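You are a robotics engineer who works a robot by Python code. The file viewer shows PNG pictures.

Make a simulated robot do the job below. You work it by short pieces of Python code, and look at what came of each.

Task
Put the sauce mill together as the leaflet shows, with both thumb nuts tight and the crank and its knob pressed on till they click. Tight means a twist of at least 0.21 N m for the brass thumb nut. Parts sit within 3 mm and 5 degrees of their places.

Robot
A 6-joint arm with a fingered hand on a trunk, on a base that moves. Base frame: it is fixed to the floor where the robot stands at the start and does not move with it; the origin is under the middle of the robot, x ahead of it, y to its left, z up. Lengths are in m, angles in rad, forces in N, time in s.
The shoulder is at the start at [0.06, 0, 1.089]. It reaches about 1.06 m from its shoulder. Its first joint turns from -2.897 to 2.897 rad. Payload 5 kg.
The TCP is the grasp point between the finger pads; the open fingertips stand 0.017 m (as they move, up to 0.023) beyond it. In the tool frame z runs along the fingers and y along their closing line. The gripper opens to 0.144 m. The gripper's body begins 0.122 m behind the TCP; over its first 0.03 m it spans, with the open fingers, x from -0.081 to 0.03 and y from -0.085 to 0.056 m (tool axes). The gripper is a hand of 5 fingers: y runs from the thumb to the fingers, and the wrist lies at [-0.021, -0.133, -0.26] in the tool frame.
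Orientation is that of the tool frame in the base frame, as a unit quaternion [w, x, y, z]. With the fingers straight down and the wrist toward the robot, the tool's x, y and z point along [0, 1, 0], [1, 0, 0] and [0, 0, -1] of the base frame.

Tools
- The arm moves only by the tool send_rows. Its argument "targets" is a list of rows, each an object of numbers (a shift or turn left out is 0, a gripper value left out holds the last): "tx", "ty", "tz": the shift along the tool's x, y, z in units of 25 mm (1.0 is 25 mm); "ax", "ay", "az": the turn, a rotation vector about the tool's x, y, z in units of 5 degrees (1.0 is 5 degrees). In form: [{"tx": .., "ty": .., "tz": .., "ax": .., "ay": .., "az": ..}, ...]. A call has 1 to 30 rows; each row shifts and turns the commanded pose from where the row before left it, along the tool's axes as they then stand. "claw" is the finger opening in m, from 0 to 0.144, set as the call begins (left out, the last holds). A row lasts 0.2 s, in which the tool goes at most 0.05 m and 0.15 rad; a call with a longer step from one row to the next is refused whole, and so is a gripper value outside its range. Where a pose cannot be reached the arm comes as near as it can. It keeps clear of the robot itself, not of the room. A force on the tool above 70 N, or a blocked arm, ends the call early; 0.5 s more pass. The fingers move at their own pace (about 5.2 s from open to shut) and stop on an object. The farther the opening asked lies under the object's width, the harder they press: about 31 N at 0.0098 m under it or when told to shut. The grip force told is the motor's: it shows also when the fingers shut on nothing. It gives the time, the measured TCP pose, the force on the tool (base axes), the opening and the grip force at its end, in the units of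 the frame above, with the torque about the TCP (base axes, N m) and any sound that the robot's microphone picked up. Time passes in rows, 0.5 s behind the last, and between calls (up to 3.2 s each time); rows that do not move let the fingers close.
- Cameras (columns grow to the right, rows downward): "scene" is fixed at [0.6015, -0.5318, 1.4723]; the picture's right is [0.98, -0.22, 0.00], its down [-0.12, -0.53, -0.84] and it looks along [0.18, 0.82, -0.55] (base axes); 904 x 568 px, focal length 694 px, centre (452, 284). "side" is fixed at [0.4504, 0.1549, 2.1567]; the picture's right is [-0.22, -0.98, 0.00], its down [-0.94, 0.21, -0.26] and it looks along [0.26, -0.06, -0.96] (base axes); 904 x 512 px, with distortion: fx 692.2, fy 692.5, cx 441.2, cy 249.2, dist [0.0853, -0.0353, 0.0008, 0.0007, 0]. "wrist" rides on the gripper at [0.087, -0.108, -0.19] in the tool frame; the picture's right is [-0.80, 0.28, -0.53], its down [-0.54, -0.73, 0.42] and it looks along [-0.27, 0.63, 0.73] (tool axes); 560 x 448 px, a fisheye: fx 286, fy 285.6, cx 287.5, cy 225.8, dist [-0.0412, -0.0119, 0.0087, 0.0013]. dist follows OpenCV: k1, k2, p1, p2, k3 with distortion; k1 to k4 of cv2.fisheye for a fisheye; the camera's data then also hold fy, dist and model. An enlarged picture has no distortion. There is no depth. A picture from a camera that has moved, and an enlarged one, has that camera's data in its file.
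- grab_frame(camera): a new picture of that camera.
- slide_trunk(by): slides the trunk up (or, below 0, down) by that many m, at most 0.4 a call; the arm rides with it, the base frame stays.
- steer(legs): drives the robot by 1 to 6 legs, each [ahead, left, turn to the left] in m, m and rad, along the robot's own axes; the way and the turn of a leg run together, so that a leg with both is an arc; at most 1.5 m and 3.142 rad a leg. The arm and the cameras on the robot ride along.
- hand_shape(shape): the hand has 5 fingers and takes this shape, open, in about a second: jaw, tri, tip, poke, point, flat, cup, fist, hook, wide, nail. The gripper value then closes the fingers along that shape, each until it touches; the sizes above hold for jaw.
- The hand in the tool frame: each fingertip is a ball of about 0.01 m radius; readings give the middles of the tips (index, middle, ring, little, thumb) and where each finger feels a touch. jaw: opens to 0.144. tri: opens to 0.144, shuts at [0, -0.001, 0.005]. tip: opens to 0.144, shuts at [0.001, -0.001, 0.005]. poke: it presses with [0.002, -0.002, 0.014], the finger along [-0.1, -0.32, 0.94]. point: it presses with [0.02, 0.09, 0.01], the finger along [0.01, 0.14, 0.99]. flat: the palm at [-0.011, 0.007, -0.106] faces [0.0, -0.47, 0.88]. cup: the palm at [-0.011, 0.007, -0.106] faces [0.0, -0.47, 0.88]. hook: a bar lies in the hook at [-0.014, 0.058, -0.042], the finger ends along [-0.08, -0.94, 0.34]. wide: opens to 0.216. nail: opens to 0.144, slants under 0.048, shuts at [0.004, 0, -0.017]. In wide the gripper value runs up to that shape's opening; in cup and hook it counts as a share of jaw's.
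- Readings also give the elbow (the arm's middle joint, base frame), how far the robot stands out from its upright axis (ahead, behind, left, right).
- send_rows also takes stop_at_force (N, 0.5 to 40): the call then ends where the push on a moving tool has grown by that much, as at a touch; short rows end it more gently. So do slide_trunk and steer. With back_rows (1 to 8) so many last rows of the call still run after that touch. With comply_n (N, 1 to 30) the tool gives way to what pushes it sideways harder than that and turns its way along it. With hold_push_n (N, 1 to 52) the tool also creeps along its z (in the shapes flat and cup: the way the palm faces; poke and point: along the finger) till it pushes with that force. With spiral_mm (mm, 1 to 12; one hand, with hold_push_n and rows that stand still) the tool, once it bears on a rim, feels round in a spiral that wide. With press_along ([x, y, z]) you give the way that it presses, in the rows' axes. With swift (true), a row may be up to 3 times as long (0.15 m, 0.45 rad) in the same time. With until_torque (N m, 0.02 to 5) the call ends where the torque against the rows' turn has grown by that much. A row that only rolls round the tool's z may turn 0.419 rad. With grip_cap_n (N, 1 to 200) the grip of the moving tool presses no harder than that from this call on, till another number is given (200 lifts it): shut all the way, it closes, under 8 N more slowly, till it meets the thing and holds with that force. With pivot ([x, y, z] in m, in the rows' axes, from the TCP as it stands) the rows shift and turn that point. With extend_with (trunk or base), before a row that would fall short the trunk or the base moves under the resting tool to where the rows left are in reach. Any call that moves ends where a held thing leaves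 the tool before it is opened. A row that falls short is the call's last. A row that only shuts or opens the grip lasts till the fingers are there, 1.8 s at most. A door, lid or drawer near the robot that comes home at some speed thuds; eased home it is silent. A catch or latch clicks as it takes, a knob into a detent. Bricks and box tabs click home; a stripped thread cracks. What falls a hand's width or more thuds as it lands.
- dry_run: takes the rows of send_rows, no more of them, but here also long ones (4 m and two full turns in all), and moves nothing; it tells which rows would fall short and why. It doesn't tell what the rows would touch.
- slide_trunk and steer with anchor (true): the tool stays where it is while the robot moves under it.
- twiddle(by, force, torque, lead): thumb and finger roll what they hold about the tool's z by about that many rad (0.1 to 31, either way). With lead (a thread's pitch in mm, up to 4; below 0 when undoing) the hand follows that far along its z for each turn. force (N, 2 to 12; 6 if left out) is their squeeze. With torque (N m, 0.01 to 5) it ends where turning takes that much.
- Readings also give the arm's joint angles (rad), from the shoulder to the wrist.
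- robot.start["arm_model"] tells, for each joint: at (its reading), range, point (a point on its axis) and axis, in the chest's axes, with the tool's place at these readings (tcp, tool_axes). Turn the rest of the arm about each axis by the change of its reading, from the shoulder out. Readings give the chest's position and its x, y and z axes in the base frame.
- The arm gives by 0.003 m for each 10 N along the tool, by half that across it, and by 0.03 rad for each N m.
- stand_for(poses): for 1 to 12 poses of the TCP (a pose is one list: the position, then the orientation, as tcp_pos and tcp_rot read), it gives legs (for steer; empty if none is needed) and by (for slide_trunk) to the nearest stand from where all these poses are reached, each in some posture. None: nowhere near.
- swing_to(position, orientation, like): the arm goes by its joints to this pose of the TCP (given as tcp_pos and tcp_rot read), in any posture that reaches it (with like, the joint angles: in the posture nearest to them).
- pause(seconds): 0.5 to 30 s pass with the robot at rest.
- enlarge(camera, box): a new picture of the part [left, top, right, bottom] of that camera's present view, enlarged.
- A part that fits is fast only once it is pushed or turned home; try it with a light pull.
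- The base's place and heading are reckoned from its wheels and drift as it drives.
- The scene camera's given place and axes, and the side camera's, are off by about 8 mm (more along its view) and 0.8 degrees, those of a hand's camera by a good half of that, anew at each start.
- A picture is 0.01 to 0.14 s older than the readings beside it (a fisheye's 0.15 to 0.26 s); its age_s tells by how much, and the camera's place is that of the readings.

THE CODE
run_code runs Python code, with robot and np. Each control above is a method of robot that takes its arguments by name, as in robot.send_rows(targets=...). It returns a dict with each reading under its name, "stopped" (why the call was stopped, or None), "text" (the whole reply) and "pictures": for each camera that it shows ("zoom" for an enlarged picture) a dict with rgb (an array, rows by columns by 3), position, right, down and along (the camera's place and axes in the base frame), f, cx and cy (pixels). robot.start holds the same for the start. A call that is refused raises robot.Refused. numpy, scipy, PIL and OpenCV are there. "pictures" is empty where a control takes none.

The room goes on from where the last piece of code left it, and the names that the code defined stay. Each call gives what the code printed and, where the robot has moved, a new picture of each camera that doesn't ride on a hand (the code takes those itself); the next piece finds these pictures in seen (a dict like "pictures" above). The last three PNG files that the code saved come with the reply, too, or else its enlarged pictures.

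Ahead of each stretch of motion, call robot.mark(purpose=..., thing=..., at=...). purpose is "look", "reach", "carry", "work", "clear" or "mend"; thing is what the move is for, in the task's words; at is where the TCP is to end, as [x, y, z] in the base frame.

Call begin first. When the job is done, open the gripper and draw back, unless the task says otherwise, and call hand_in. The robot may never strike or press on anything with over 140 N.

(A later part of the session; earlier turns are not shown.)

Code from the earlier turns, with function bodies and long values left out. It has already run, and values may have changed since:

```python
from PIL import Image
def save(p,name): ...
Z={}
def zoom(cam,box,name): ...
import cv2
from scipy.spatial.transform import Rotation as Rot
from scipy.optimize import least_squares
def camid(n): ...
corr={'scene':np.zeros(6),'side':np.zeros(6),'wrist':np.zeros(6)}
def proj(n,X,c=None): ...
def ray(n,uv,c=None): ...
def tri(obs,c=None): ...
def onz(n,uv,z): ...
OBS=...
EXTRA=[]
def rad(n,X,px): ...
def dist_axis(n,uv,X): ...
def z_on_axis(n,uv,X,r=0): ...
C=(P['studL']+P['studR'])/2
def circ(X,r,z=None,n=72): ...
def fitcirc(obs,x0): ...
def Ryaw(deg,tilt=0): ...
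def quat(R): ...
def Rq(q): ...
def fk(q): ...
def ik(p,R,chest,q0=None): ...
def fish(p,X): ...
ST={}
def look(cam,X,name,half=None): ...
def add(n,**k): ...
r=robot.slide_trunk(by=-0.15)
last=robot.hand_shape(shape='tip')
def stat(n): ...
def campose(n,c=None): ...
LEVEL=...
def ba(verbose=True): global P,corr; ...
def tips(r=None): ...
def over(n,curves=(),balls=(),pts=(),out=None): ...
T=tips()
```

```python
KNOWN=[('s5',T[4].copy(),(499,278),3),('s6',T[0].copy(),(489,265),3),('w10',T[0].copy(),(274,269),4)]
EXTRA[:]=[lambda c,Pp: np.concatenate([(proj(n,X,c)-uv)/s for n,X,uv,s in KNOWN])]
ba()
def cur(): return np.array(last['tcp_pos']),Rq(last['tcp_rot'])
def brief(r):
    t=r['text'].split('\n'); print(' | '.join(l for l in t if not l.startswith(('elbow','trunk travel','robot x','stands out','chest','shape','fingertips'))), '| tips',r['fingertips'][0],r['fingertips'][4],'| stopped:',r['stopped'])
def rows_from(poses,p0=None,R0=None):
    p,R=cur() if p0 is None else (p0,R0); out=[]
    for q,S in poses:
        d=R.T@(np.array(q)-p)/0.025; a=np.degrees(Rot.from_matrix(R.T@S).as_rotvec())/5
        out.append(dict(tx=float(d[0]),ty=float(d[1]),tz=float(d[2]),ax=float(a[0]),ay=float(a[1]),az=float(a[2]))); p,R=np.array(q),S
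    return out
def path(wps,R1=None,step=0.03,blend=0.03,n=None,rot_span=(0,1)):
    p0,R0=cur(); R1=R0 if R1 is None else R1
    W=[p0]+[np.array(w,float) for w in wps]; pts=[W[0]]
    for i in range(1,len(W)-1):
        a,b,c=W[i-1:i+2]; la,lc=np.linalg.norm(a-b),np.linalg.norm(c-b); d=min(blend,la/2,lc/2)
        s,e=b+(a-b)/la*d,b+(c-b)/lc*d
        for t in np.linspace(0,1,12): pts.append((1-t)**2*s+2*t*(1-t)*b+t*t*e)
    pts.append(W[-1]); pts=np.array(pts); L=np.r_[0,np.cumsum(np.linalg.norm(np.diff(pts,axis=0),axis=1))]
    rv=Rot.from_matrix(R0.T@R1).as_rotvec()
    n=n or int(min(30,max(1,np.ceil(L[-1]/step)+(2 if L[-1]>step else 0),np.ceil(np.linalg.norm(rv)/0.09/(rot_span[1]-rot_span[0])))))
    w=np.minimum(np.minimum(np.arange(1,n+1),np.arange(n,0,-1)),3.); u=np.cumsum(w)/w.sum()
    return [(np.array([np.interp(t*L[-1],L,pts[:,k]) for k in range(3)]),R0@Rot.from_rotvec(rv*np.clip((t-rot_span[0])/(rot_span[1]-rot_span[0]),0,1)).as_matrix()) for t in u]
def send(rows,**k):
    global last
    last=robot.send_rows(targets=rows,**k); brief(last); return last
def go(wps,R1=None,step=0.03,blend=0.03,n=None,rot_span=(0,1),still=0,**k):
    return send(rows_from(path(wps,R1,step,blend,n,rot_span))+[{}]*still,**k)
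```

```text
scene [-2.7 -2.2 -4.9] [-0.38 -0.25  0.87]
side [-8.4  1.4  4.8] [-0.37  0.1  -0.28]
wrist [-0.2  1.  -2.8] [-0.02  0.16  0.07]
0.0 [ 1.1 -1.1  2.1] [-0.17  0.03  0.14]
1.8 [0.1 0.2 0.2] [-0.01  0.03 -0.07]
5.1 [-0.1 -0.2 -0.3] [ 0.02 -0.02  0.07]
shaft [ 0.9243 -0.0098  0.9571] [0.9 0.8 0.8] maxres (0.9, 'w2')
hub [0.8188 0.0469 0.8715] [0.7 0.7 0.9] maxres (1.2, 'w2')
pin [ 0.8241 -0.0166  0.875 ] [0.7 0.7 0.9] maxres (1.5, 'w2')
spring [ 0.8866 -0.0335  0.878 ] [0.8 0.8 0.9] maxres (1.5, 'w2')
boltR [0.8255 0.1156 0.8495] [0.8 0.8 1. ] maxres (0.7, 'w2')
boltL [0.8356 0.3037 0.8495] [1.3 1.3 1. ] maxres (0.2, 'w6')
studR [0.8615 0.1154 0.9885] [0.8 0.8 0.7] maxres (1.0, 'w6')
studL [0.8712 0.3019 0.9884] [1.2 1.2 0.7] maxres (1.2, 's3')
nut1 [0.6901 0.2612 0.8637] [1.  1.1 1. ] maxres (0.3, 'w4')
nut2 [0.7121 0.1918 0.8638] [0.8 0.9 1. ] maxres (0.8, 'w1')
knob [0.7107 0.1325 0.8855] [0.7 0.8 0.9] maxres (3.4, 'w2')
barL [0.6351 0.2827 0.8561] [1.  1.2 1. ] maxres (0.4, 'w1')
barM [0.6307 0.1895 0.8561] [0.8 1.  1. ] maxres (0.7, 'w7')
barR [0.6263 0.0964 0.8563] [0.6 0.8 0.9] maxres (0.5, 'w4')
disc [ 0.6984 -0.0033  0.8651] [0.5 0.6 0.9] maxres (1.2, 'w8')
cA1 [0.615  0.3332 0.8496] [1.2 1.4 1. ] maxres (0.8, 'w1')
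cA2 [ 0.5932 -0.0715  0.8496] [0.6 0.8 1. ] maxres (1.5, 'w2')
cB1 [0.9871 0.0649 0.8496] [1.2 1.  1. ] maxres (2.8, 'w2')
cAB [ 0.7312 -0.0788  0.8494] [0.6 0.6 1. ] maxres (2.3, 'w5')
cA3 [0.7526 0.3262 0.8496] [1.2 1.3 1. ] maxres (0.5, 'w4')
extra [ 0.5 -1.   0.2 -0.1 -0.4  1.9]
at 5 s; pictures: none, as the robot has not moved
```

```python
YAW=np.degrees(np.arctan2(-(P['studL']-P['studR'])[0],(P['studL']-P['studR'])[1])); print(YAW)
go([[0.6987,-0.0035,0.95],[0.6987,-0.0035,0.895]],Ryaw(YAW),step=0.02,claw=0.036)
T=tips()
look('scene',(T[4]+T[0])/2-[0,0,0.01],'s7'); over('s7',balls=[(T[4],0.0105),(T[0],0.0095)],pts=[P['disc']])
look('wrist',(T[4]+T[0])/2-[0,0,0.005],'w11',50); over('w11',balls=[(T[4],0.0105),(T[0],0.0095)],pts=[P['disc']])
look('wrist',[0.85,0.05,0.9],'w12',80); over('w12',pts=[P[k] for k in ['hub','pin','shaft','boltR','studR']])
```

```text
-2.971053167519145
t: 7.7 | tcp_pos: [0.6981, -0.0018, 0.8943] | tcp_rot: [-0.002, 0.725, 0.688, -0.002] | ft_force: [0.0, -1.1, 0.0] | moment: [-0.01, 0.02, -0.01] | grip_width: 0.0362 | grip_force: 0.1 | joint angles: [0.278, -0.162, 0.0, 2.173, 0.126, 0.6, -0.581] | joints allow a turn about the tool's z of: [0.0, -1.92] | tips [-0.0009, 0.0283, 0.0063] [-0.0001, -0.0291, 0.0042] | stopped: None
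at 8 s; pictures: scene, side, s7.png, w11.png, w12.png
```

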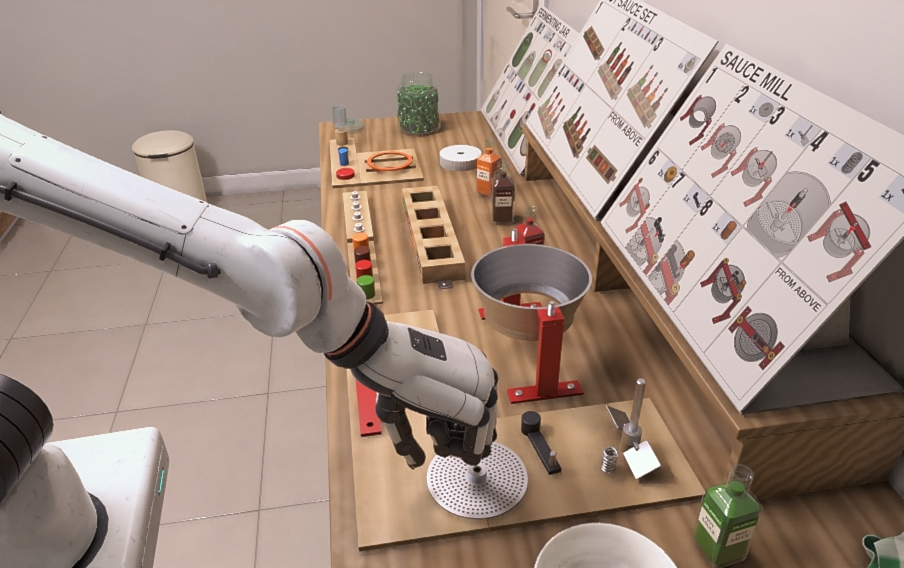

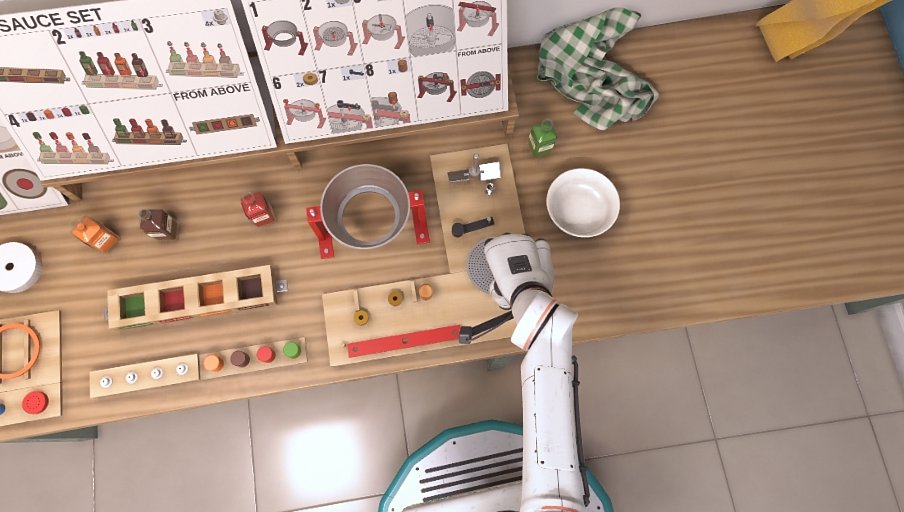

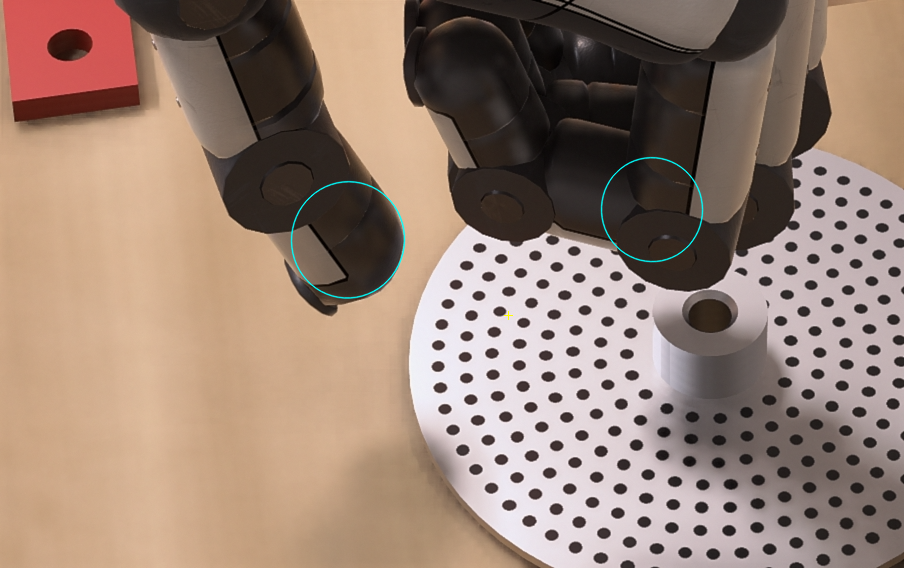

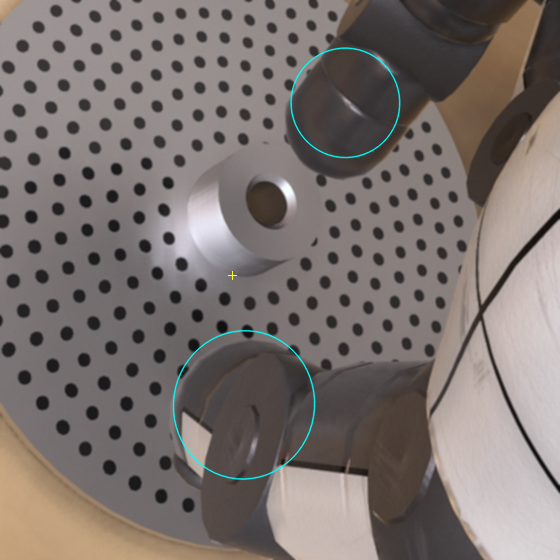

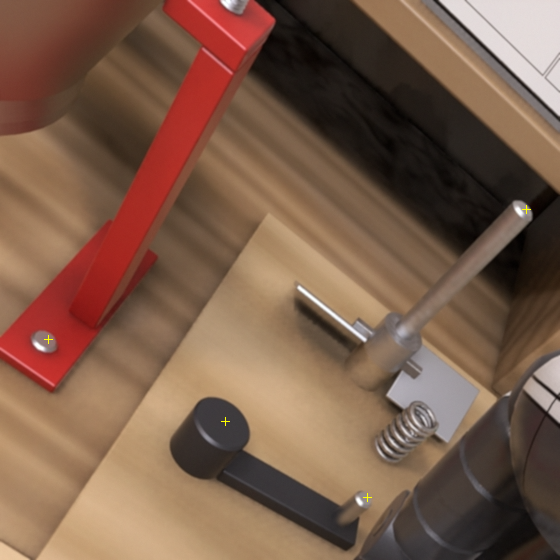

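```python
print(last['text'])
add('w12',hub=(221.5,423.5),pin=(362.5,499),shaft=(522,210.5),boltR=(44.5,341),cB1=(267,213))
add('w11',disc2=(270.5,201.5)); add('s7',disc2=(710,311.5),barR=(70,44.5))
KNOWN=[(n,X,uv,15) for n,X,uv,s in KNOWN]
ba()
look('wrist',(T[4]+T[0])/2-[0,0,0.005],'w13',50); over('w13',balls=[(T[4],0.0105),(T[0],0.0095)],pts=[P['disc2']])
look('scene',[0.85,0,0.87],'s8',70); over('s8',pts=[P[k] for k in ['hub','pin','shaft','boltR','spring','disc2']])
r=robot.grab_frame(camera='wrist'); save(r['pictures']['wrist'],'a.png'); print(r['text'], r.keys())
```

```text
t: 7.7
tcp_pos: [0.6981, -0.0018, 0.8943]
tcp_rot: [-0.002, 0.725, 0.688, -0.002]
ft_force: [0.0, -1.1, 0.0]
moment: [-0.01, 0.02, -0.01]
grip_width: 0.0362
grip_force: 0.1
shape: tip
fingertips: [[-0.0009, 0.0283, 0.0063], [-0.0122, -0.0053, -0.0659], [-0.0353, -0.0098, -0.0793], [-0.0522, -0.0116, -0.0883], [-0.0001, -0.0291, 0.0042]]
joint angles: [0.278, -0.162, 0.0, 2.173, 0.126, 0.6, -0.581]
elbow: [0.1927, 0.0893, 1.2949]
joints allow a turn about the tool's z of: [0.0, -1.92]
trunk travel left (down, up): [-0.348, 0.242]
robot x, y, heading: [0.149, 0.0864, 0.0]
stands out: [0.614, 0.319, 0.319, 0.319]
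chest position: [0.1497, 0.0854, 0.9394]
chest axes: [[1.0, -0.0027, -0.0005], [0.0027, 1.0, -0.0002], [0.0005, 0.0002, 1.0]]
scene [-2.3 -0.5 -5.6] [-0.31 -0.32  0.8 ]
side [-8.1  0.2  3.8] [-0.44  0.07 -0.39]
wrist [ 0.7 -0.7 -1.9] [-0.18  0.   -0.09]
0.0 [1.  0.3 1.2] [-0.04  0.06  0.19]
1.8 [-0.1  0.2  0.1] [ 0.01 -0.   -0.07]
5.1 [-0.2  0.1 -0.8] [-0.   -0.07  0.03]
7.7 [ 0.3 -0.4  0.6] [-0.02  0.08  0.02]
shaft [ 0.9247 -0.0091  0.9557] [1.6 1.7 1.8] maxres (1.2, 'w2')
hub [0.8188 0.0472 0.8705] [1.6 1.6 1.9] maxres (1.3, 'w2')
pin [ 0.8242 -0.0162  0.8737] [1.5 1.6 1.9] maxres (1.6, 'w2')
spring [ 0.8868 -0.0331  0.8767] [1.6 1.7 1.9] maxres (1.5, 'w2')
boltR [0.8253 0.116  0.8485] [1.6 1.6 1.9] maxres (1.2, 'w12')
boltL [0.835  0.3044 0.8484] [1.9 1.9 1.9] maxres (0.4, 't3')
studR [0.8615 0.1159 0.9876] [1.6 1.7 1.8] maxres (1.3, 'w6')
studL [0.8709 0.3026 0.9876] [1.9 1.9 1.8] maxres (0.8, 's3')
nut1 [0.6895 0.2617 0.8626] [1.7 1.7 1.9] maxres (0.3, 'w7')
nut2 [0.7117 0.1922 0.8627] [1.6 1.6 1.9] maxres (0.8, 'w1')
knob [0.7103 0.1328 0.8843] [1.5 1.6 1.9] maxres (3.3, 'w2')
barL [0.6344 0.2832 0.855 ] [1.8 1.8 1.9] maxres (0.5, 'w1')
barM [0.6302 0.1898 0.855 ] [1.6 1.7 1.9] maxres (0.5, 'w7')
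barR [0.6259 0.0964 0.8551] [1.5 1.6 1.9] maxres (0.5, 'w4')
disc [ 0.6983 -0.0033  0.8639] [1.5 1.5 1.9] maxres (1.0, 't4')
cA1 [0.6141 0.334  0.8483] [1.9 1.9 1.9] maxres (0.8, 'w1')
cA2 [ 0.593  -0.0718  0.8483] [1.5 1.6 1.9] maxres (1.7, 'w2')
cB1 [0.9873 0.0658 0.8483] [1.9 1.9 1.9] maxres (2.9, 'w2')
cAB [ 0.7312 -0.0789  0.8482] [1.5 1.6 1.9] maxres (2.5, 'w5')
cA3 [0.7519 0.3269 0.8484] [1.9 1.9 1.9] maxres (0.6, 'w4')
disc2 [ 0.7369 -0.0055  0.8568] [1.5 1.5 1.9] maxres (81.7, 'w11')
extra [ 0.2 -0.6  0.1 -0.4  0.   0.8]
taken dict_keys(['stopped', 'text', 'taken', 'pictures'])
at 8 s; pictures: w13.png, s8.png, a.png
```

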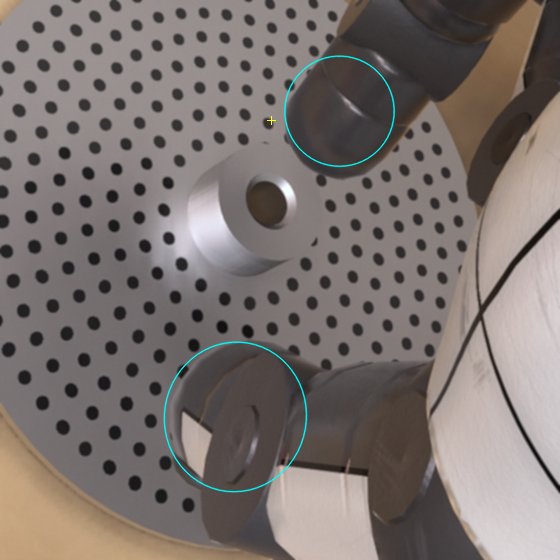

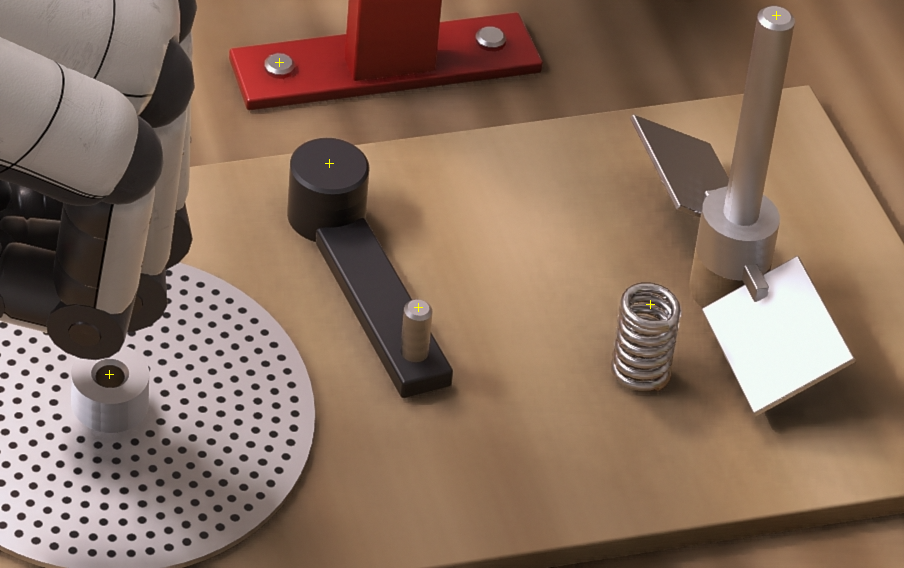

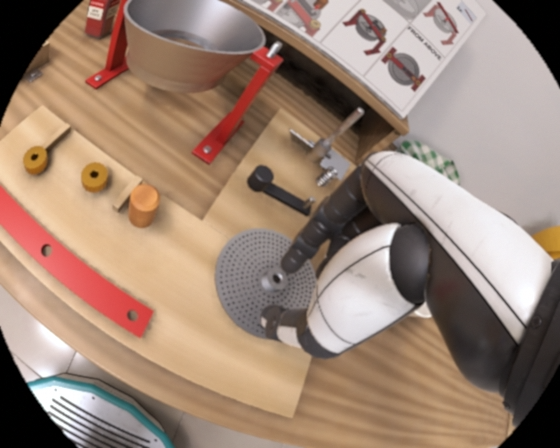

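```python
del OBS['disc2']
print(onz('w11',(270.5,201.5),P['disc'][2]),onz('s7',(710,311.5),P['disc'][2]))
last=robot.pause(seconds=1.0); brief(last); T=tips()
look('wrist',[0.725,0,0.875],'w13',55); over('w13',balls=[(T[4],0.0105),(T[0],0.0095)])
look('scene',[0.72,0,0.87],'s8'); over('s8',balls=[(T[4],0.0105),(T[0],0.0095)])
look('wrist',[0.85,0.05,0.91],'w14',80); over('w14',pts=[P[k] for k in ['hub','pin','shaft','boltR','studR']])
```

```text
[ 0.71741206 -0.00736457  0.86388942] [ 0.73576231 -0.01134442  0.86388942]
t: 8.7 | tcp_pos: [0.698, -0.0018, 0.8944] | tcp_rot: [-0.002, 0.725, 0.688, -0.002] | ft_force: [-0.5, -0.5, -0.5] | mean force: [-0.28, 0.07, 0.07] | moment: [-0.02, -0.01, 0.03] | grip_width: 0.0362 | grip_force: 0.1 | joint angles: [0.278, -0.162, 0.0, 2.175, 0.126, 0.6, -0.581] | tips [-0.0009, 0.0283, 0.0063] [-0.0001, -0.0291, 0.0042] | stopped: None
at 9 s; pictures: scene, side, w13.png, s8.png, w14.png
```

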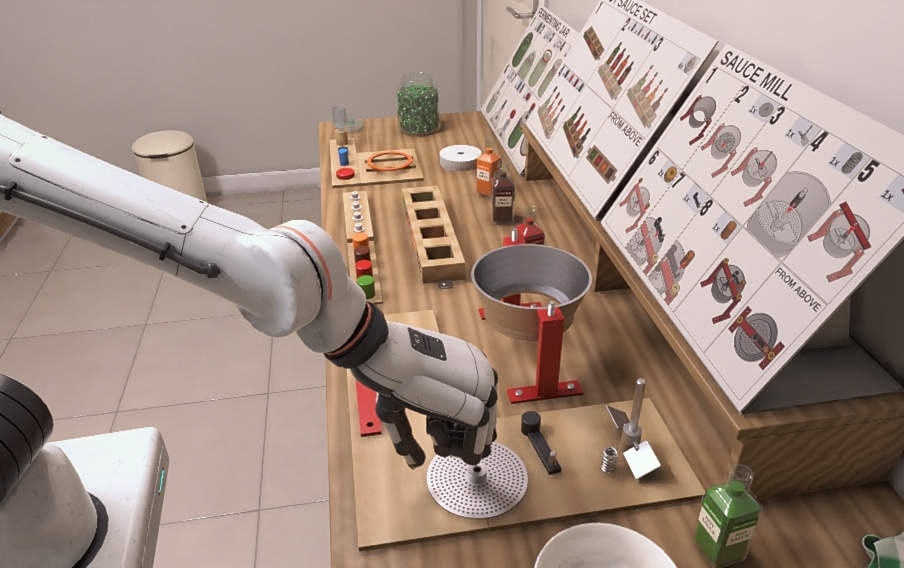

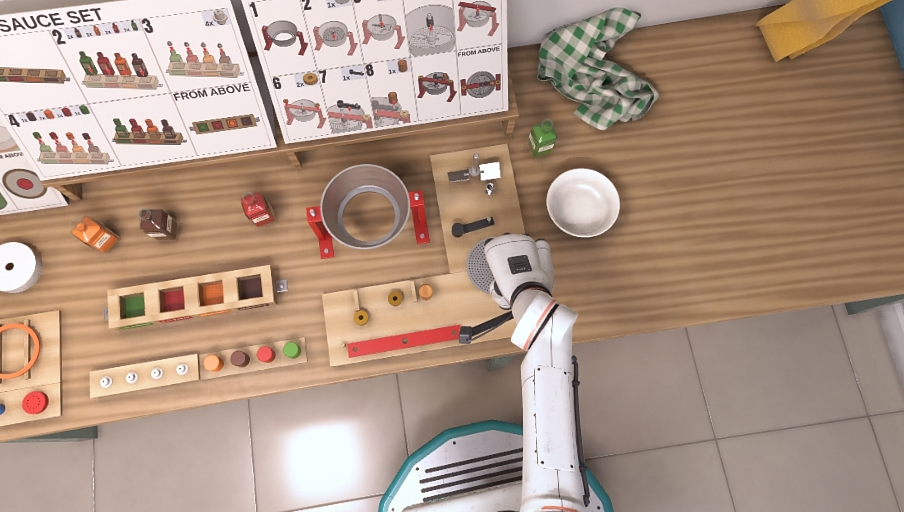

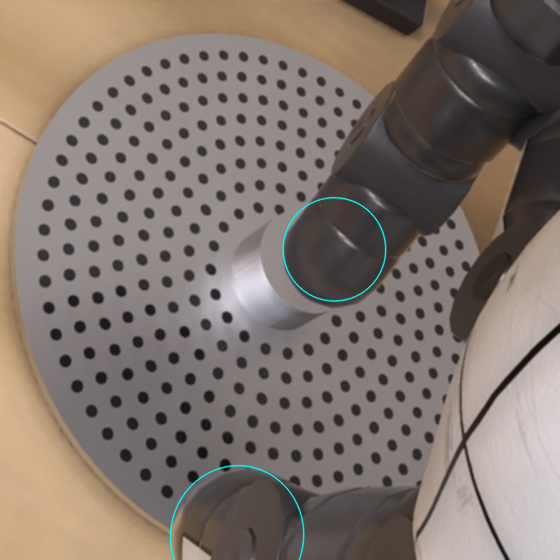

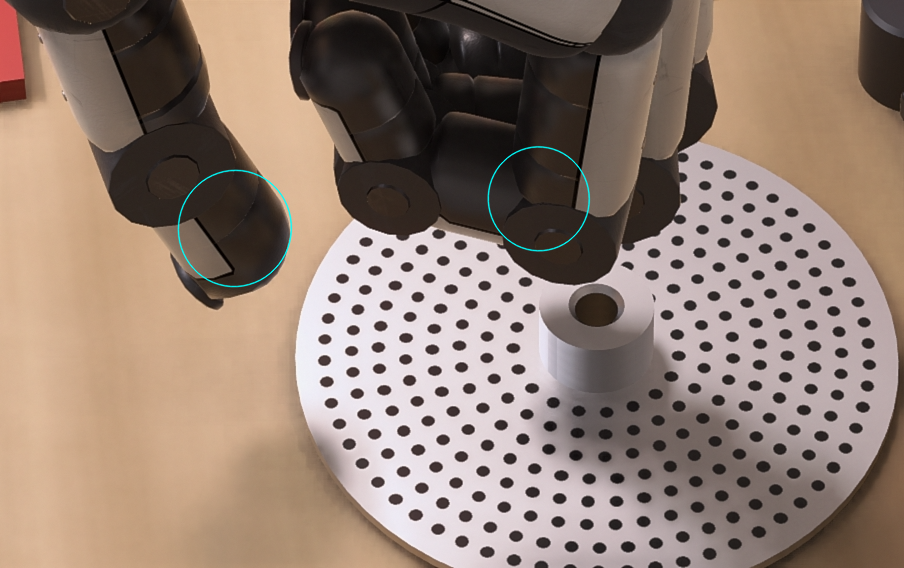

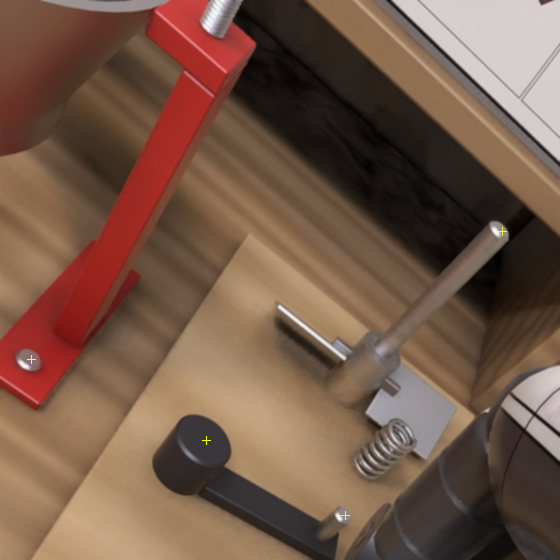

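```python
for k in OBS: OBS[k].pop('w12',None)
add('w14',hub=(203,441),pin=(342,515.5),shaft=(499,231),boltR=(28,359.5),cB1=(248,233))
ba(False)
D=onz('s8',(596.5,305.5),P['disc'][2]); print(D)
robot.mark(purpose='reach',thing='sieve disc',at=[D[0],D[1],0.868])
go([[D[0],D[1],0.892],[D[0],D[1],0.874]],Ryaw(YAW),step=0.012,blend=0.01,still=1)
T=tips()
look('wrist',D,'w15',45); over('w15',balls=[(T[4],0.0105),(T[0],0.0095)],pts=[D],curves=[circ(D,0.011)])
look('scene',D,'s9'); over('s9',balls=[(T[4],0.0105),(T[0],0.0095)],pts=[D])
```

```text
[ 0.73625839 -0.01133995  0.86301524]
t: 10.7 | tcp_pos: [0.7381, -0.0135, 0.8744] | tcp_rot: [0.0, 0.725, 0.689, 0.0] | ft_force: [-0.4, 0.7, -0.2] | moment: [0.01, 0.06, -0.01] | grip_width: 0.0362 | grip_force: 0.0 | joint angles: [0.278, -0.031, 0.0, 2.093, 0.173, 0.539, -0.599] | joints allow a turn about the tool's z of: [0.0, -1.92] | tips [-0.0009, 0.0283, 0.0063] [-0.0001, -0.0291, 0.0042] | stopped: None
at 11 s; pictures: scene, side, w15.png, s9.png
```

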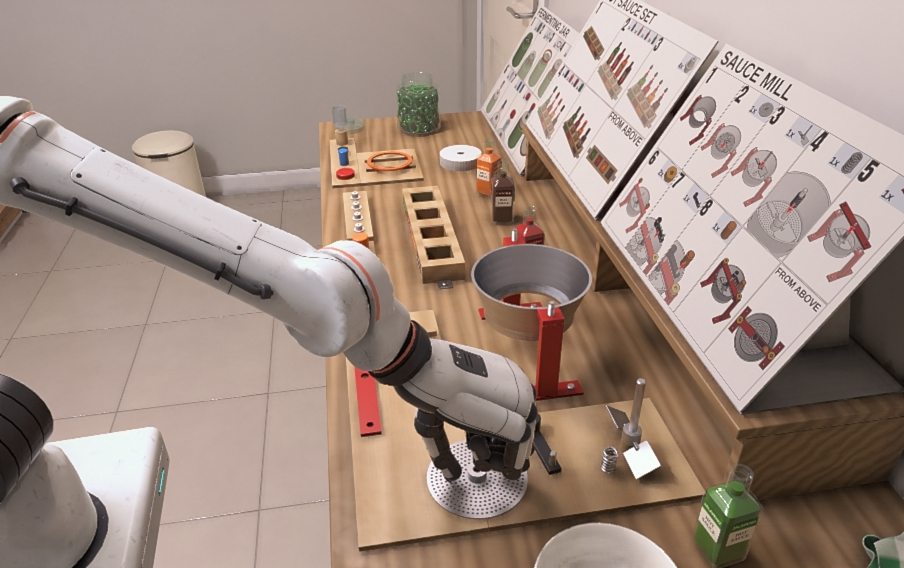

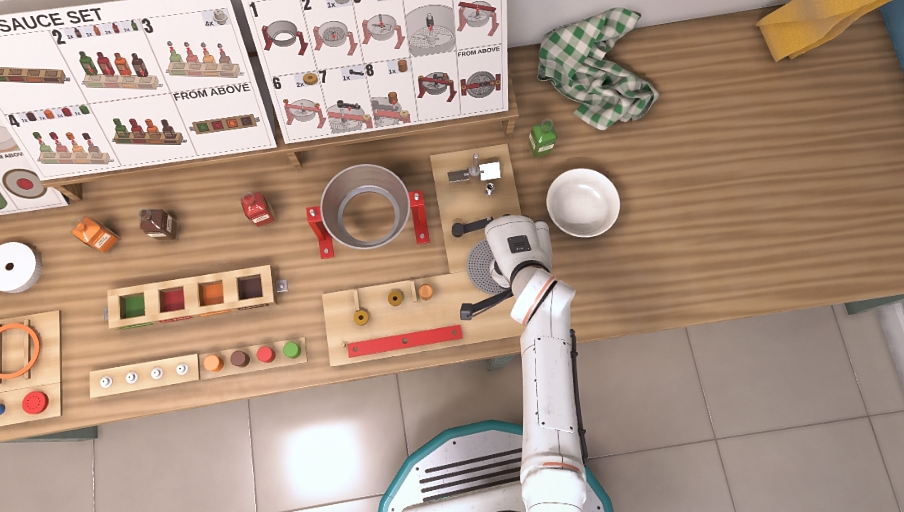

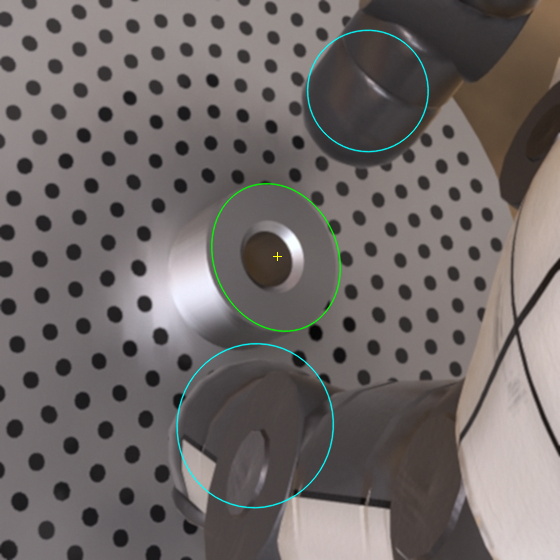

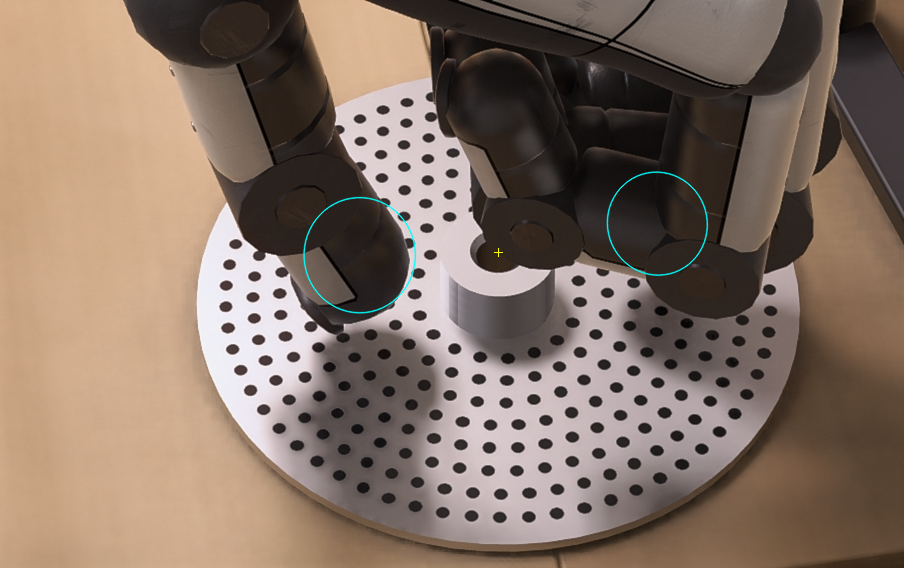

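```python
from scipy.ndimage import map_coordinates, gaussian_filter
def edgepts(n,c,r,angs,w=10,sign=0):
    im=gaussian_filter(Z[n]['rgb'].astype(float),(1,1,0)); out=[]
    for a in np.radians(angs):
        d=np.array([np.cos(a),np.sin(a)]); s=np.arange(r-w,r+w,0.25); xy=np.array(c)+s[:,None]*d
        v=np.stack([map_coordinates(im[...,k],[xy[:,1],xy[:,0]],order=1) for k in range(3)],1); g=np.gradient(v,axis=0)
        g=np.linalg.norm(g,axis=1) if sign==0 else sign*g.sum(1)
        out.append(xy[np.argmax(gaussian_filter(g,2))])
    return np.array(out)
def fitball(n,c,r,angs,X,w=10):
    e=edgepts(n,c,r,angs,w,1); o,_=campose(n); L=np.linalg.norm(X-o); ds=np.array([ray(n,u)[1] for u in e])
    s=least_squares(lambda x:(np.linalg.norm(np.cross(ds,ray(n,x[:2])[1]),axis=1)*L*1000-x[2]),[*c,10],loss='soft_l1',f_scale=0.1)
    im=Z[n]['rgb'].copy()
    for u in e: cv2.circle(im,tuple(int(round(v)) for v in u),1,(0,255,0),-1)
    x0,y0=int(c[0]-110),int(c[1]-110); x0=max(x0,0);y0=max(y0,0)
    print(n,np.round(s.x,1),np.round(np.std(s.fun),2)); return s.x,cv2.resize(cv2.convertScaleAbs(im[y0:y0+220,x0:x0+220],alpha=1.5),(440,440))
T5=tips(ST['s5']); T8=tips(ST['s8'])
F=[fitball('w15',(364,105),61,np.arange(30,215,5),T[0]),fitball('w15',(250,438),80,np.arange(175,290,5),T[4]),
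fitball('s5',(499,278),64,np.arange(10,135,5),T5[4]),fitball('s6',(489,265),56,np.arange(35,160,5),T5[0]),fitball('s8',(233,238),58,np.arange(-25,95,5),T8[4],8),fitball('w10',(274,269),70,np.arange(80,230,5),T5[0],8)]
Image.fromarray(np.vstack([np.hstack([f[1] for f in F[:3]]),np.hstack([f[1] for f in F[3:]])])).save('a.png')
```

```text
w15 [364.1 103.9   9.8] 0.42
w15 [258.2 449.6  11.5] 0.51
s5 [496.7 273.9  11. ] 0.1
s6 [487.1 265.2   9.5] 0.07
s8 [230.9 235.5  10.8] 0.08
w10 [276.  264.8   9.8] 0.11
at 11 s; pictures: a.png
```

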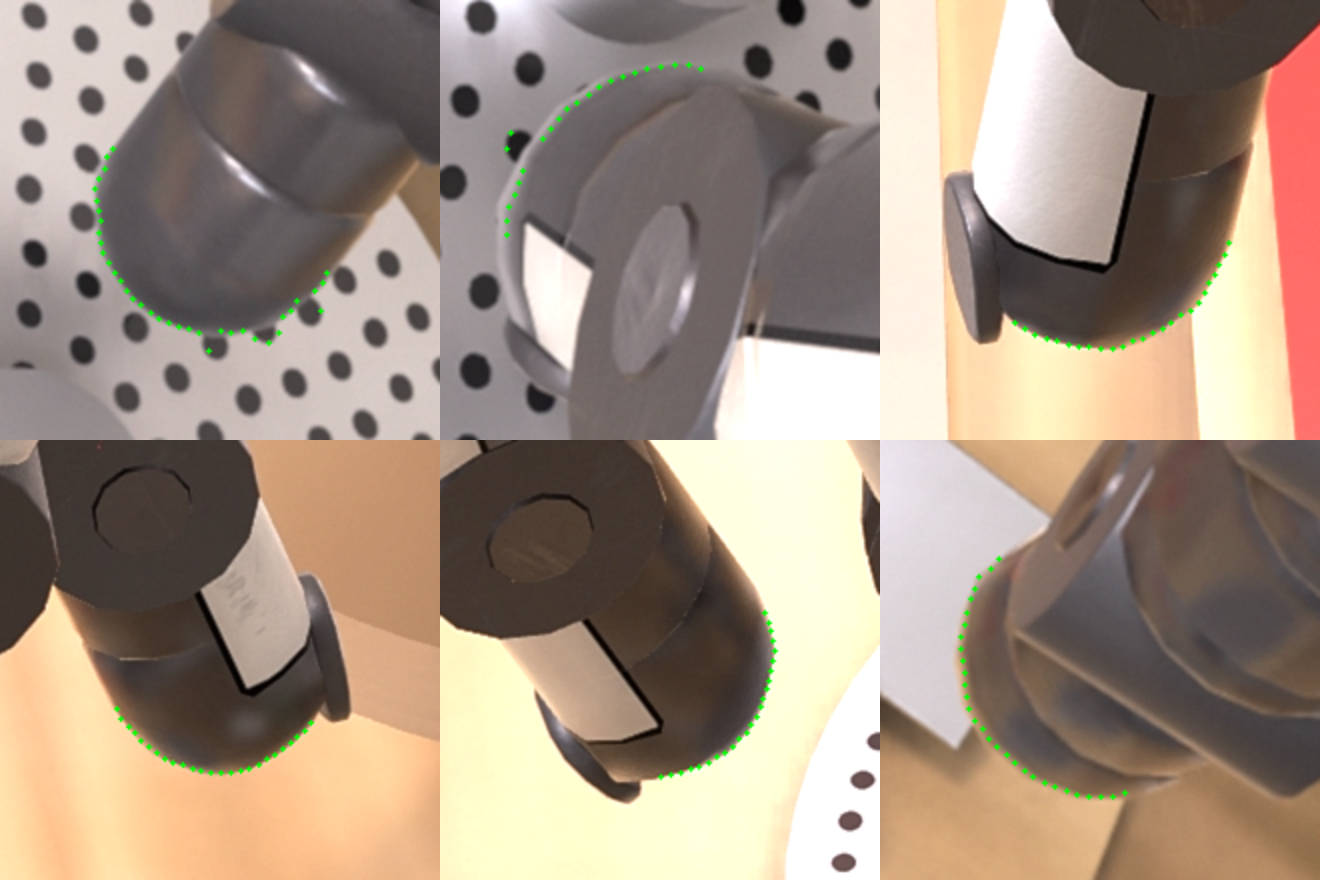

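```python
KNOWN=[('w15',T[0].copy(),(364,104),1.5),('w15',T[4].copy(),(255,446),3),('s5',T5[4],(496.7,273.9),2.5),('s6',T5[0],(487,264),2.5),('s8',T8[4],(230.5,235),2.5),('w10',T5[0],(276,265),2)]
def nost(c): return {k:c[k] for k in ('scene','side','wrist')}
EXTRA[:]=[lambda c,Pp: np.concatenate([(proj(n,X,nost(c))-uv)/s for n,X,uv,s in KNOWN])]
add('w15',disc2=(272.5,256.5)); add('s8',disc2=(596.5,305.5)); LEVEL.append(('disc','disc2'))
OBS['knob'].pop('w2')
ba()
def intool(X,r=None):
    r=r or last; return Rq(r['tcp_rot']).T@(np.array(X)-r['tcp_pos'])
print(intool(P['disc2']))
```

```text
scene [-1.5 -1.1 -4.2] [-0.3  -0.3   0.81]
side [-7.2 -0.8  4.2] [-0.45 -0.03 -0.35]
wrist [ 0.7 -2.  -1.4] [-0.17 -0.02 -0.04]
0.0 [0.2 0.5 1.2] [-0.04  0.1   0.19]
1.8 [-0.2  0.3  0.2] [ 0.   -0.02 -0.07]
5.1 [-0.4  0.1 -0.7] [-0.01 -0.1   0.03]
8.7 [ 0.2 -0.2 -0. ] [-0.01  0.06  0.02]
10.7 [ 0.1  0.1 -0. ] [-0.02  0.01 -0.  ]
shaft [ 0.9257 -0.0082  0.9559] [0.6 0.7 0.5] maxres (0.9, 'w2')
hub [0.8199 0.0484 0.8704] [0.5 0.5 0.6] maxres (1.3, 'w2')
pin [ 0.8253 -0.0151  0.8737] [0.5 0.5 0.6] maxres (1.5, 'w2')
spring [ 0.8879 -0.0319  0.8768] [0.6 0.7 0.7] maxres (1.6, 'w2')
boltR [0.8265 0.1173 0.8484] [0.6 0.6 0.6] maxres (0.7, 'w2')
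boltL [0.8364 0.3056 0.8484] [1.1 0.9 0.7] maxres (0.3, 'w6')
studR [0.8627 0.1169 0.9878] [0.6 0.6 0.5] maxres (1.3, 'w6')
studL [0.8721 0.3035 0.9877] [1.  0.9 0.6] maxres (1.0, 's3')
nut1 [0.6908 0.2629 0.8627] [0.8 0.8 0.7] maxres (0.4, 'w4')
nut2 [0.713  0.1934 0.8628] [0.7 0.6 0.7] maxres (0.7, 'w1')
knob [0.7117 0.1337 0.8847] [0.5 0.6 0.6] maxres (1.5, 'w1')
barL [0.6357 0.2844 0.8551] [0.9 0.8 0.6] maxres (0.5, 'w1')
barM [0.6315 0.191  0.855 ] [0.7 0.7 0.7] maxres (0.5, 'w7')
barR [0.6272 0.0976 0.8552] [0.4 0.5 0.6] maxres (0.5, 'w4')
disc [ 0.6995 -0.0021  0.8639] [0.3 0.4 0.6] maxres (1.0, 't4')
cA1 [0.6155 0.3353 0.8484] [1.  1.  0.6] maxres (0.9, 'w1')
cA2 [ 0.5942 -0.0705  0.8483] [0.4 0.5 0.6] maxres (1.5, 'w2')
cB1 [0.9885 0.067  0.8483] [0.8 0.9 0.7] maxres (2.9, 'w2')
cAB [ 0.7324 -0.0777  0.8482] [0.4 0.4 0.6] maxres (2.4, 'w5')
cA3 [0.7533 0.3282 0.8484] [1.  0.9 0.7] maxres (0.5, 'w4')
disc2 [ 0.737  -0.01    0.8638] [0.3 0.4 0.6] maxres (0.1, 'w15')
extra [ 2.7 -1.8 -0.  -2.3 -0.5  0.  -0.4  0.3 -0.6 -0.4 -2.1 13.6]
[ 0.00346342 -0.00123321  0.01062609]
at 11 s; pictures: none, as the robot has not moved
```

```python
KNOWN=KNOWN[:5]
ba()
print(intool(P['disc2']))
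```

```text
scene [-1.7 -1.1 -5.7] [-0.27 -0.28  0.79]
side [-7.5 -0.7  1.8] [-0.42 -0.02 -0.35]
wrist [ 0.9 -2.5 -2.4] [-0.16  0.03 -0.04]
0.0 [0.3 0.8 1.1] [-0.04  0.08  0.19]
1.8 [-0.2  0.3  0.1] [-0.01 -0.02 -0.07]
5.1 [-0.4  0.1 -0.5] [-0.03 -0.1   0.03]
8.7 [ 0.2 -0.   0.1] [-0.04  0.05  0.02]
10.7 [ 0.1  0.2 -0. ] [-0.03  0.01 -0.  ]
shaft [ 0.9262 -0.0084  0.9564] [0.6 0.7 0.5] maxres (0.9, 'w2')
hub [0.8203 0.0483 0.8707] [0.5 0.5 0.6] maxres (1.3, 'w2')
pin [ 0.8257 -0.0153  0.874 ] [0.5 0.5 0.6] maxres (1.5, 'w2')
spring [ 0.8884 -0.0321  0.8771] [0.6 0.7 0.7] maxres (1.6, 'w2')
boltR [0.8269 0.1173 0.8486] [0.6 0.6 0.6] maxres (0.7, 'w2')
boltL [0.8368 0.3059 0.8486] [1.1 0.9 0.7] maxres (0.4, 't3')
studR [0.8631 0.1169 0.9882] [0.6 0.6 0.5] maxres (1.4, 'w6')
studL [0.8726 0.3039 0.9882] [1.1 0.9 0.6] maxres (0.9, 's3')
nut1 [0.691  0.2632 0.8629] [0.9 0.7 0.7] maxres (0.4, 'w4')
nut2 [0.7132 0.1936 0.8629] [0.7 0.6 0.6] maxres (0.7, 'w1')
knob [0.7119 0.1338 0.8849] [0.5 0.5 0.6] maxres (1.5, 'w1')
barL [0.6358 0.2847 0.8552] [0.9 0.8 0.6] maxres (0.5, 'w1')
barM [0.6316 0.1912 0.8551] [0.7 0.7 0.6] maxres (0.5, 'w7')
barR [0.6273 0.0977 0.8553] [0.4 0.5 0.6] maxres (0.5, 'w4')
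disc [ 0.6997 -0.0022  0.864 ] [0.3 0.4 0.6] maxres (1.0, 't4')
cA1 [0.6156 0.3356 0.8486] [1.1 1.  0.6] maxres (0.8, 'w1')
cA2 [ 0.5942 -0.0708  0.8484] [0.4 0.5 0.6] maxres (1.4, 'w2')
cB1 [0.9891 0.0669 0.8486] [0.8 0.9 0.7] maxres (3.0, 'w2')
cAB [ 0.7326 -0.078   0.8484] [0.4 0.4 0.6] maxres (2.4, 'w5')
cA3 [0.7536 0.3285 0.8486] [1.1 0.9 0.7] maxres (0.5, 'w4')
disc2 [ 0.7373 -0.0102  0.8639] [0.3 0.4 0.5] maxres (0.1, 'w15')
extra [ 1.  -0.2 -0.8 -1.9 -0.2  0.4 -0.8  0.9 -0.9 -0.4]
[ 0.00330147 -0.00098498  0.01045603]
at 11 s; pictures: none, as the robot has not moved
```

```python
def rel(d,n=1,rv=(0,0,0)):
    R=cur()[1]; v=R.T@np.array(d,float)/0.025/n; a=np.degrees(R.T@np.array(rv,float))/5/n
    return [dict(tx=float(v[0]),ty=float(v[1]),tz=float(v[2]),ax=float(a[0]),ay=float(a[1]),az=float(a[2])) for _ in range(n)]
send(rel([-0.0008,0.0034,-0.003],2)+rel([0,0,-0.006],8),stop_at_force=2)
print(intool(P['disc2'])); print(last['text'])
T=tips(); D=P['disc2']
look('wrist',D,'w16',45); over('w16',balls=[(T[4],0.011),(T[0],0.0097)],pts=[D],curves=[circ(D,0.011)])
look('scene',D,'s10'); over('s10',balls=[(T[4],0.011),(T[0],0.0097)],pts=[D])
```

```text
t: 13.2 | tcp_pos: [0.7363, -0.0093, 0.869] | tcp_rot: [0.001, 0.725, 0.689, 0.0] | ft_force: [0.4, 0.2, 0.6] | moment: [0.03, -0.07, 0.01] | grip_width: 0.0363 | grip_force: 0.1 | touch: [[0.0037, 0.0305, 0.0185], -, -, -, -] | joint angles: [0.269, -0.028, 0.0, 2.107, 0.178, 0.518, -0.59] | joints allow a turn about the tool's z of: [0.0, 0.0] | stopped in row 10: the force on the tool changed by as much as was asked; the commanded pose now lies on the row's line, as far along as the tool got | tips [-0.0007, 0.0279, 0.0045] [-0.0001, -0.0291, 0.0042] | stopped: stopped in row 10: the force on the tool changed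 by as much as was asked; the commanded pose now lies on the row's line, as far along as the tool got
[-0.00079453  0.00101908  0.00505861]
t: 13.2
tcp_pos: [0.7363, -0.0093, 0.869]
tcp_rot: [0.001, 0.725, 0.689, 0.0]
ft_force: [0.4, 0.2, 0.6]
moment: [0.03, -0.07, 0.01]
grip_width: 0.0363
grip_force: 0.1
shape: tip
fingertips: [[-0.0007, 0.0279, 0.0045], [-0.0122, -0.0053, -0.0659], [-0.0353, -0.0098, -0.0793], [-0.0522, -0.0116, -0.0883], [-0.0001, -0.0291, 0.0042]]
touch: [[0.0037, 0.0305, 0.0185], -, -, -, -]
joint angles: [0.269, -0.028, 0.0, 2.107, 0.178, 0.518, -0.59]
elbow: [0.238, 0.0775, 1.2946]
joints allow a turn about the tool's z of: [0.0, 0.0]
trunk travel left (down, up): [-0.349, 0.241]
robot x, y, heading: [0.149, 0.0864, 0.0]
stands out: [0.653, 0.319, 0.319, 0.319]
chest position: [0.1498, 0.0854, 0.9394]
chest axes: [[1.0, -0.0027, -0.0007], [0.0027, 1.0, -0.0002], [0.0007, 0.0002, 1.0]]
stopped in row 10: the force on the tool changed by as much as was asked; the commanded pose now lies on the row's line, as far along as the tool got
at 13 s; pictures: scene, side, w16.png, s10.png
```

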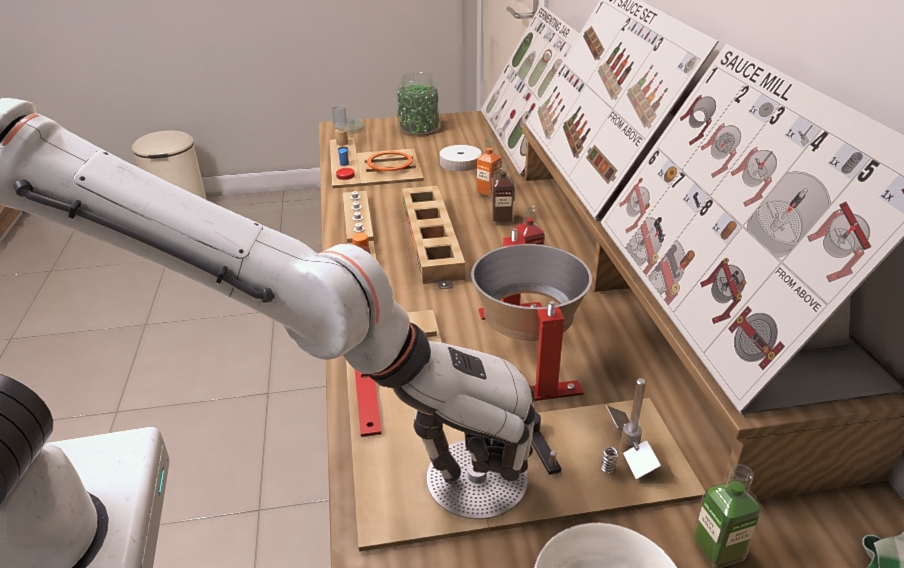

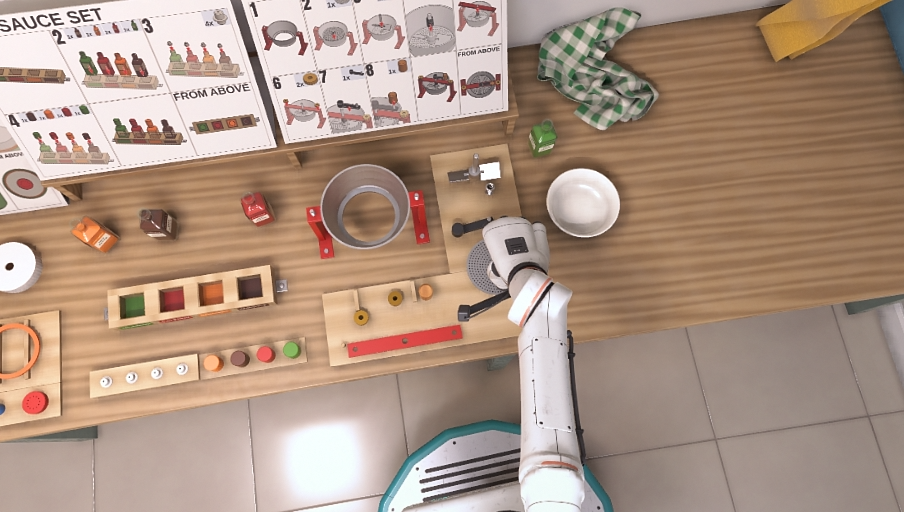

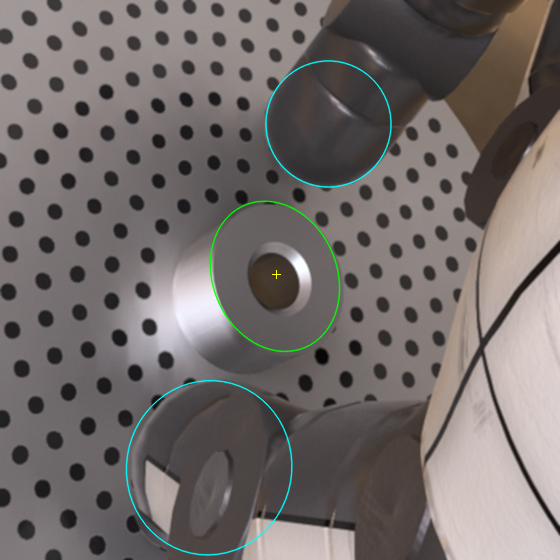

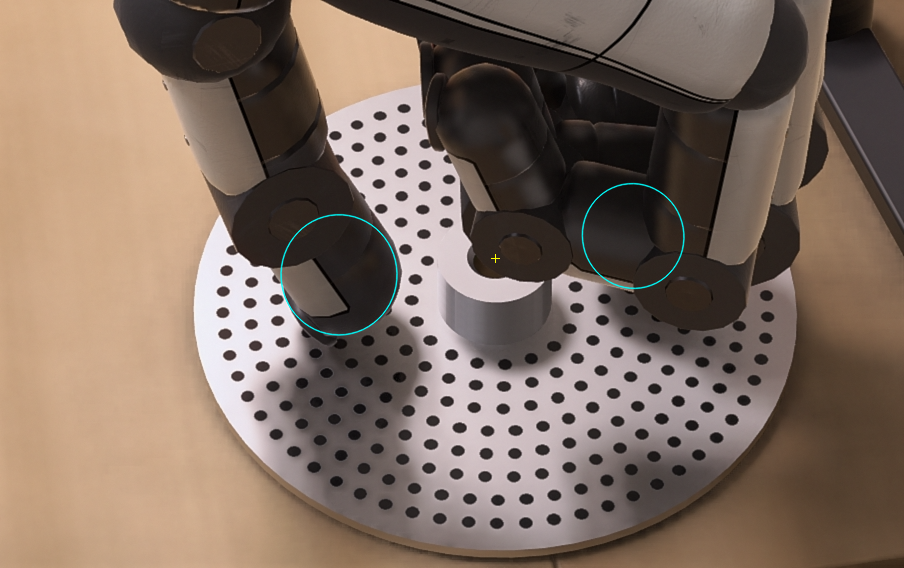

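```python
send([{}]*7,claw=0.0,grip_cap_n=8,hold_push_n=2)
T=tips()
look('wrist',D,'w16',45); over('w16',balls=[(T[4],0.011),(T[0],0.0097)],pts=[D],curves=[circ(D,0.011)])
look('scene',D,'s10'); over('s10',balls=[(T[4],0.011),(T[0],0.0097)],pts=[D])
```

```text
t: 16.1 | tcp_pos: [0.7352, -0.0084, 0.8683] | tcp_rot: [0.0, 0.726, 0.688, 0.0] | ft_force: [-0.1, 0.8, 1.9] | mean force: [0.24, -0.26, 1.98] | moment: [-0.02, 0.01, 0.04] | grip_width: 0.0172 | grip_force: 8.3 | touch: [[0.001, 0.0111, 0.0063], -, -, -, [0.0007, -0.0103, 0.0056]] | joint angles: [0.269, -0.031, 0.0, 2.108, 0.18, 0.518, -0.59] | joints allow a turn about the tool's z of: [0.0, 0.0] | tips [0.0008, 0.0173, 0.0065] [-0.0002, -0.0196, 0.0028] | stopped: None
at 16 s; pictures: scene, side, w16.png, s10.png
```

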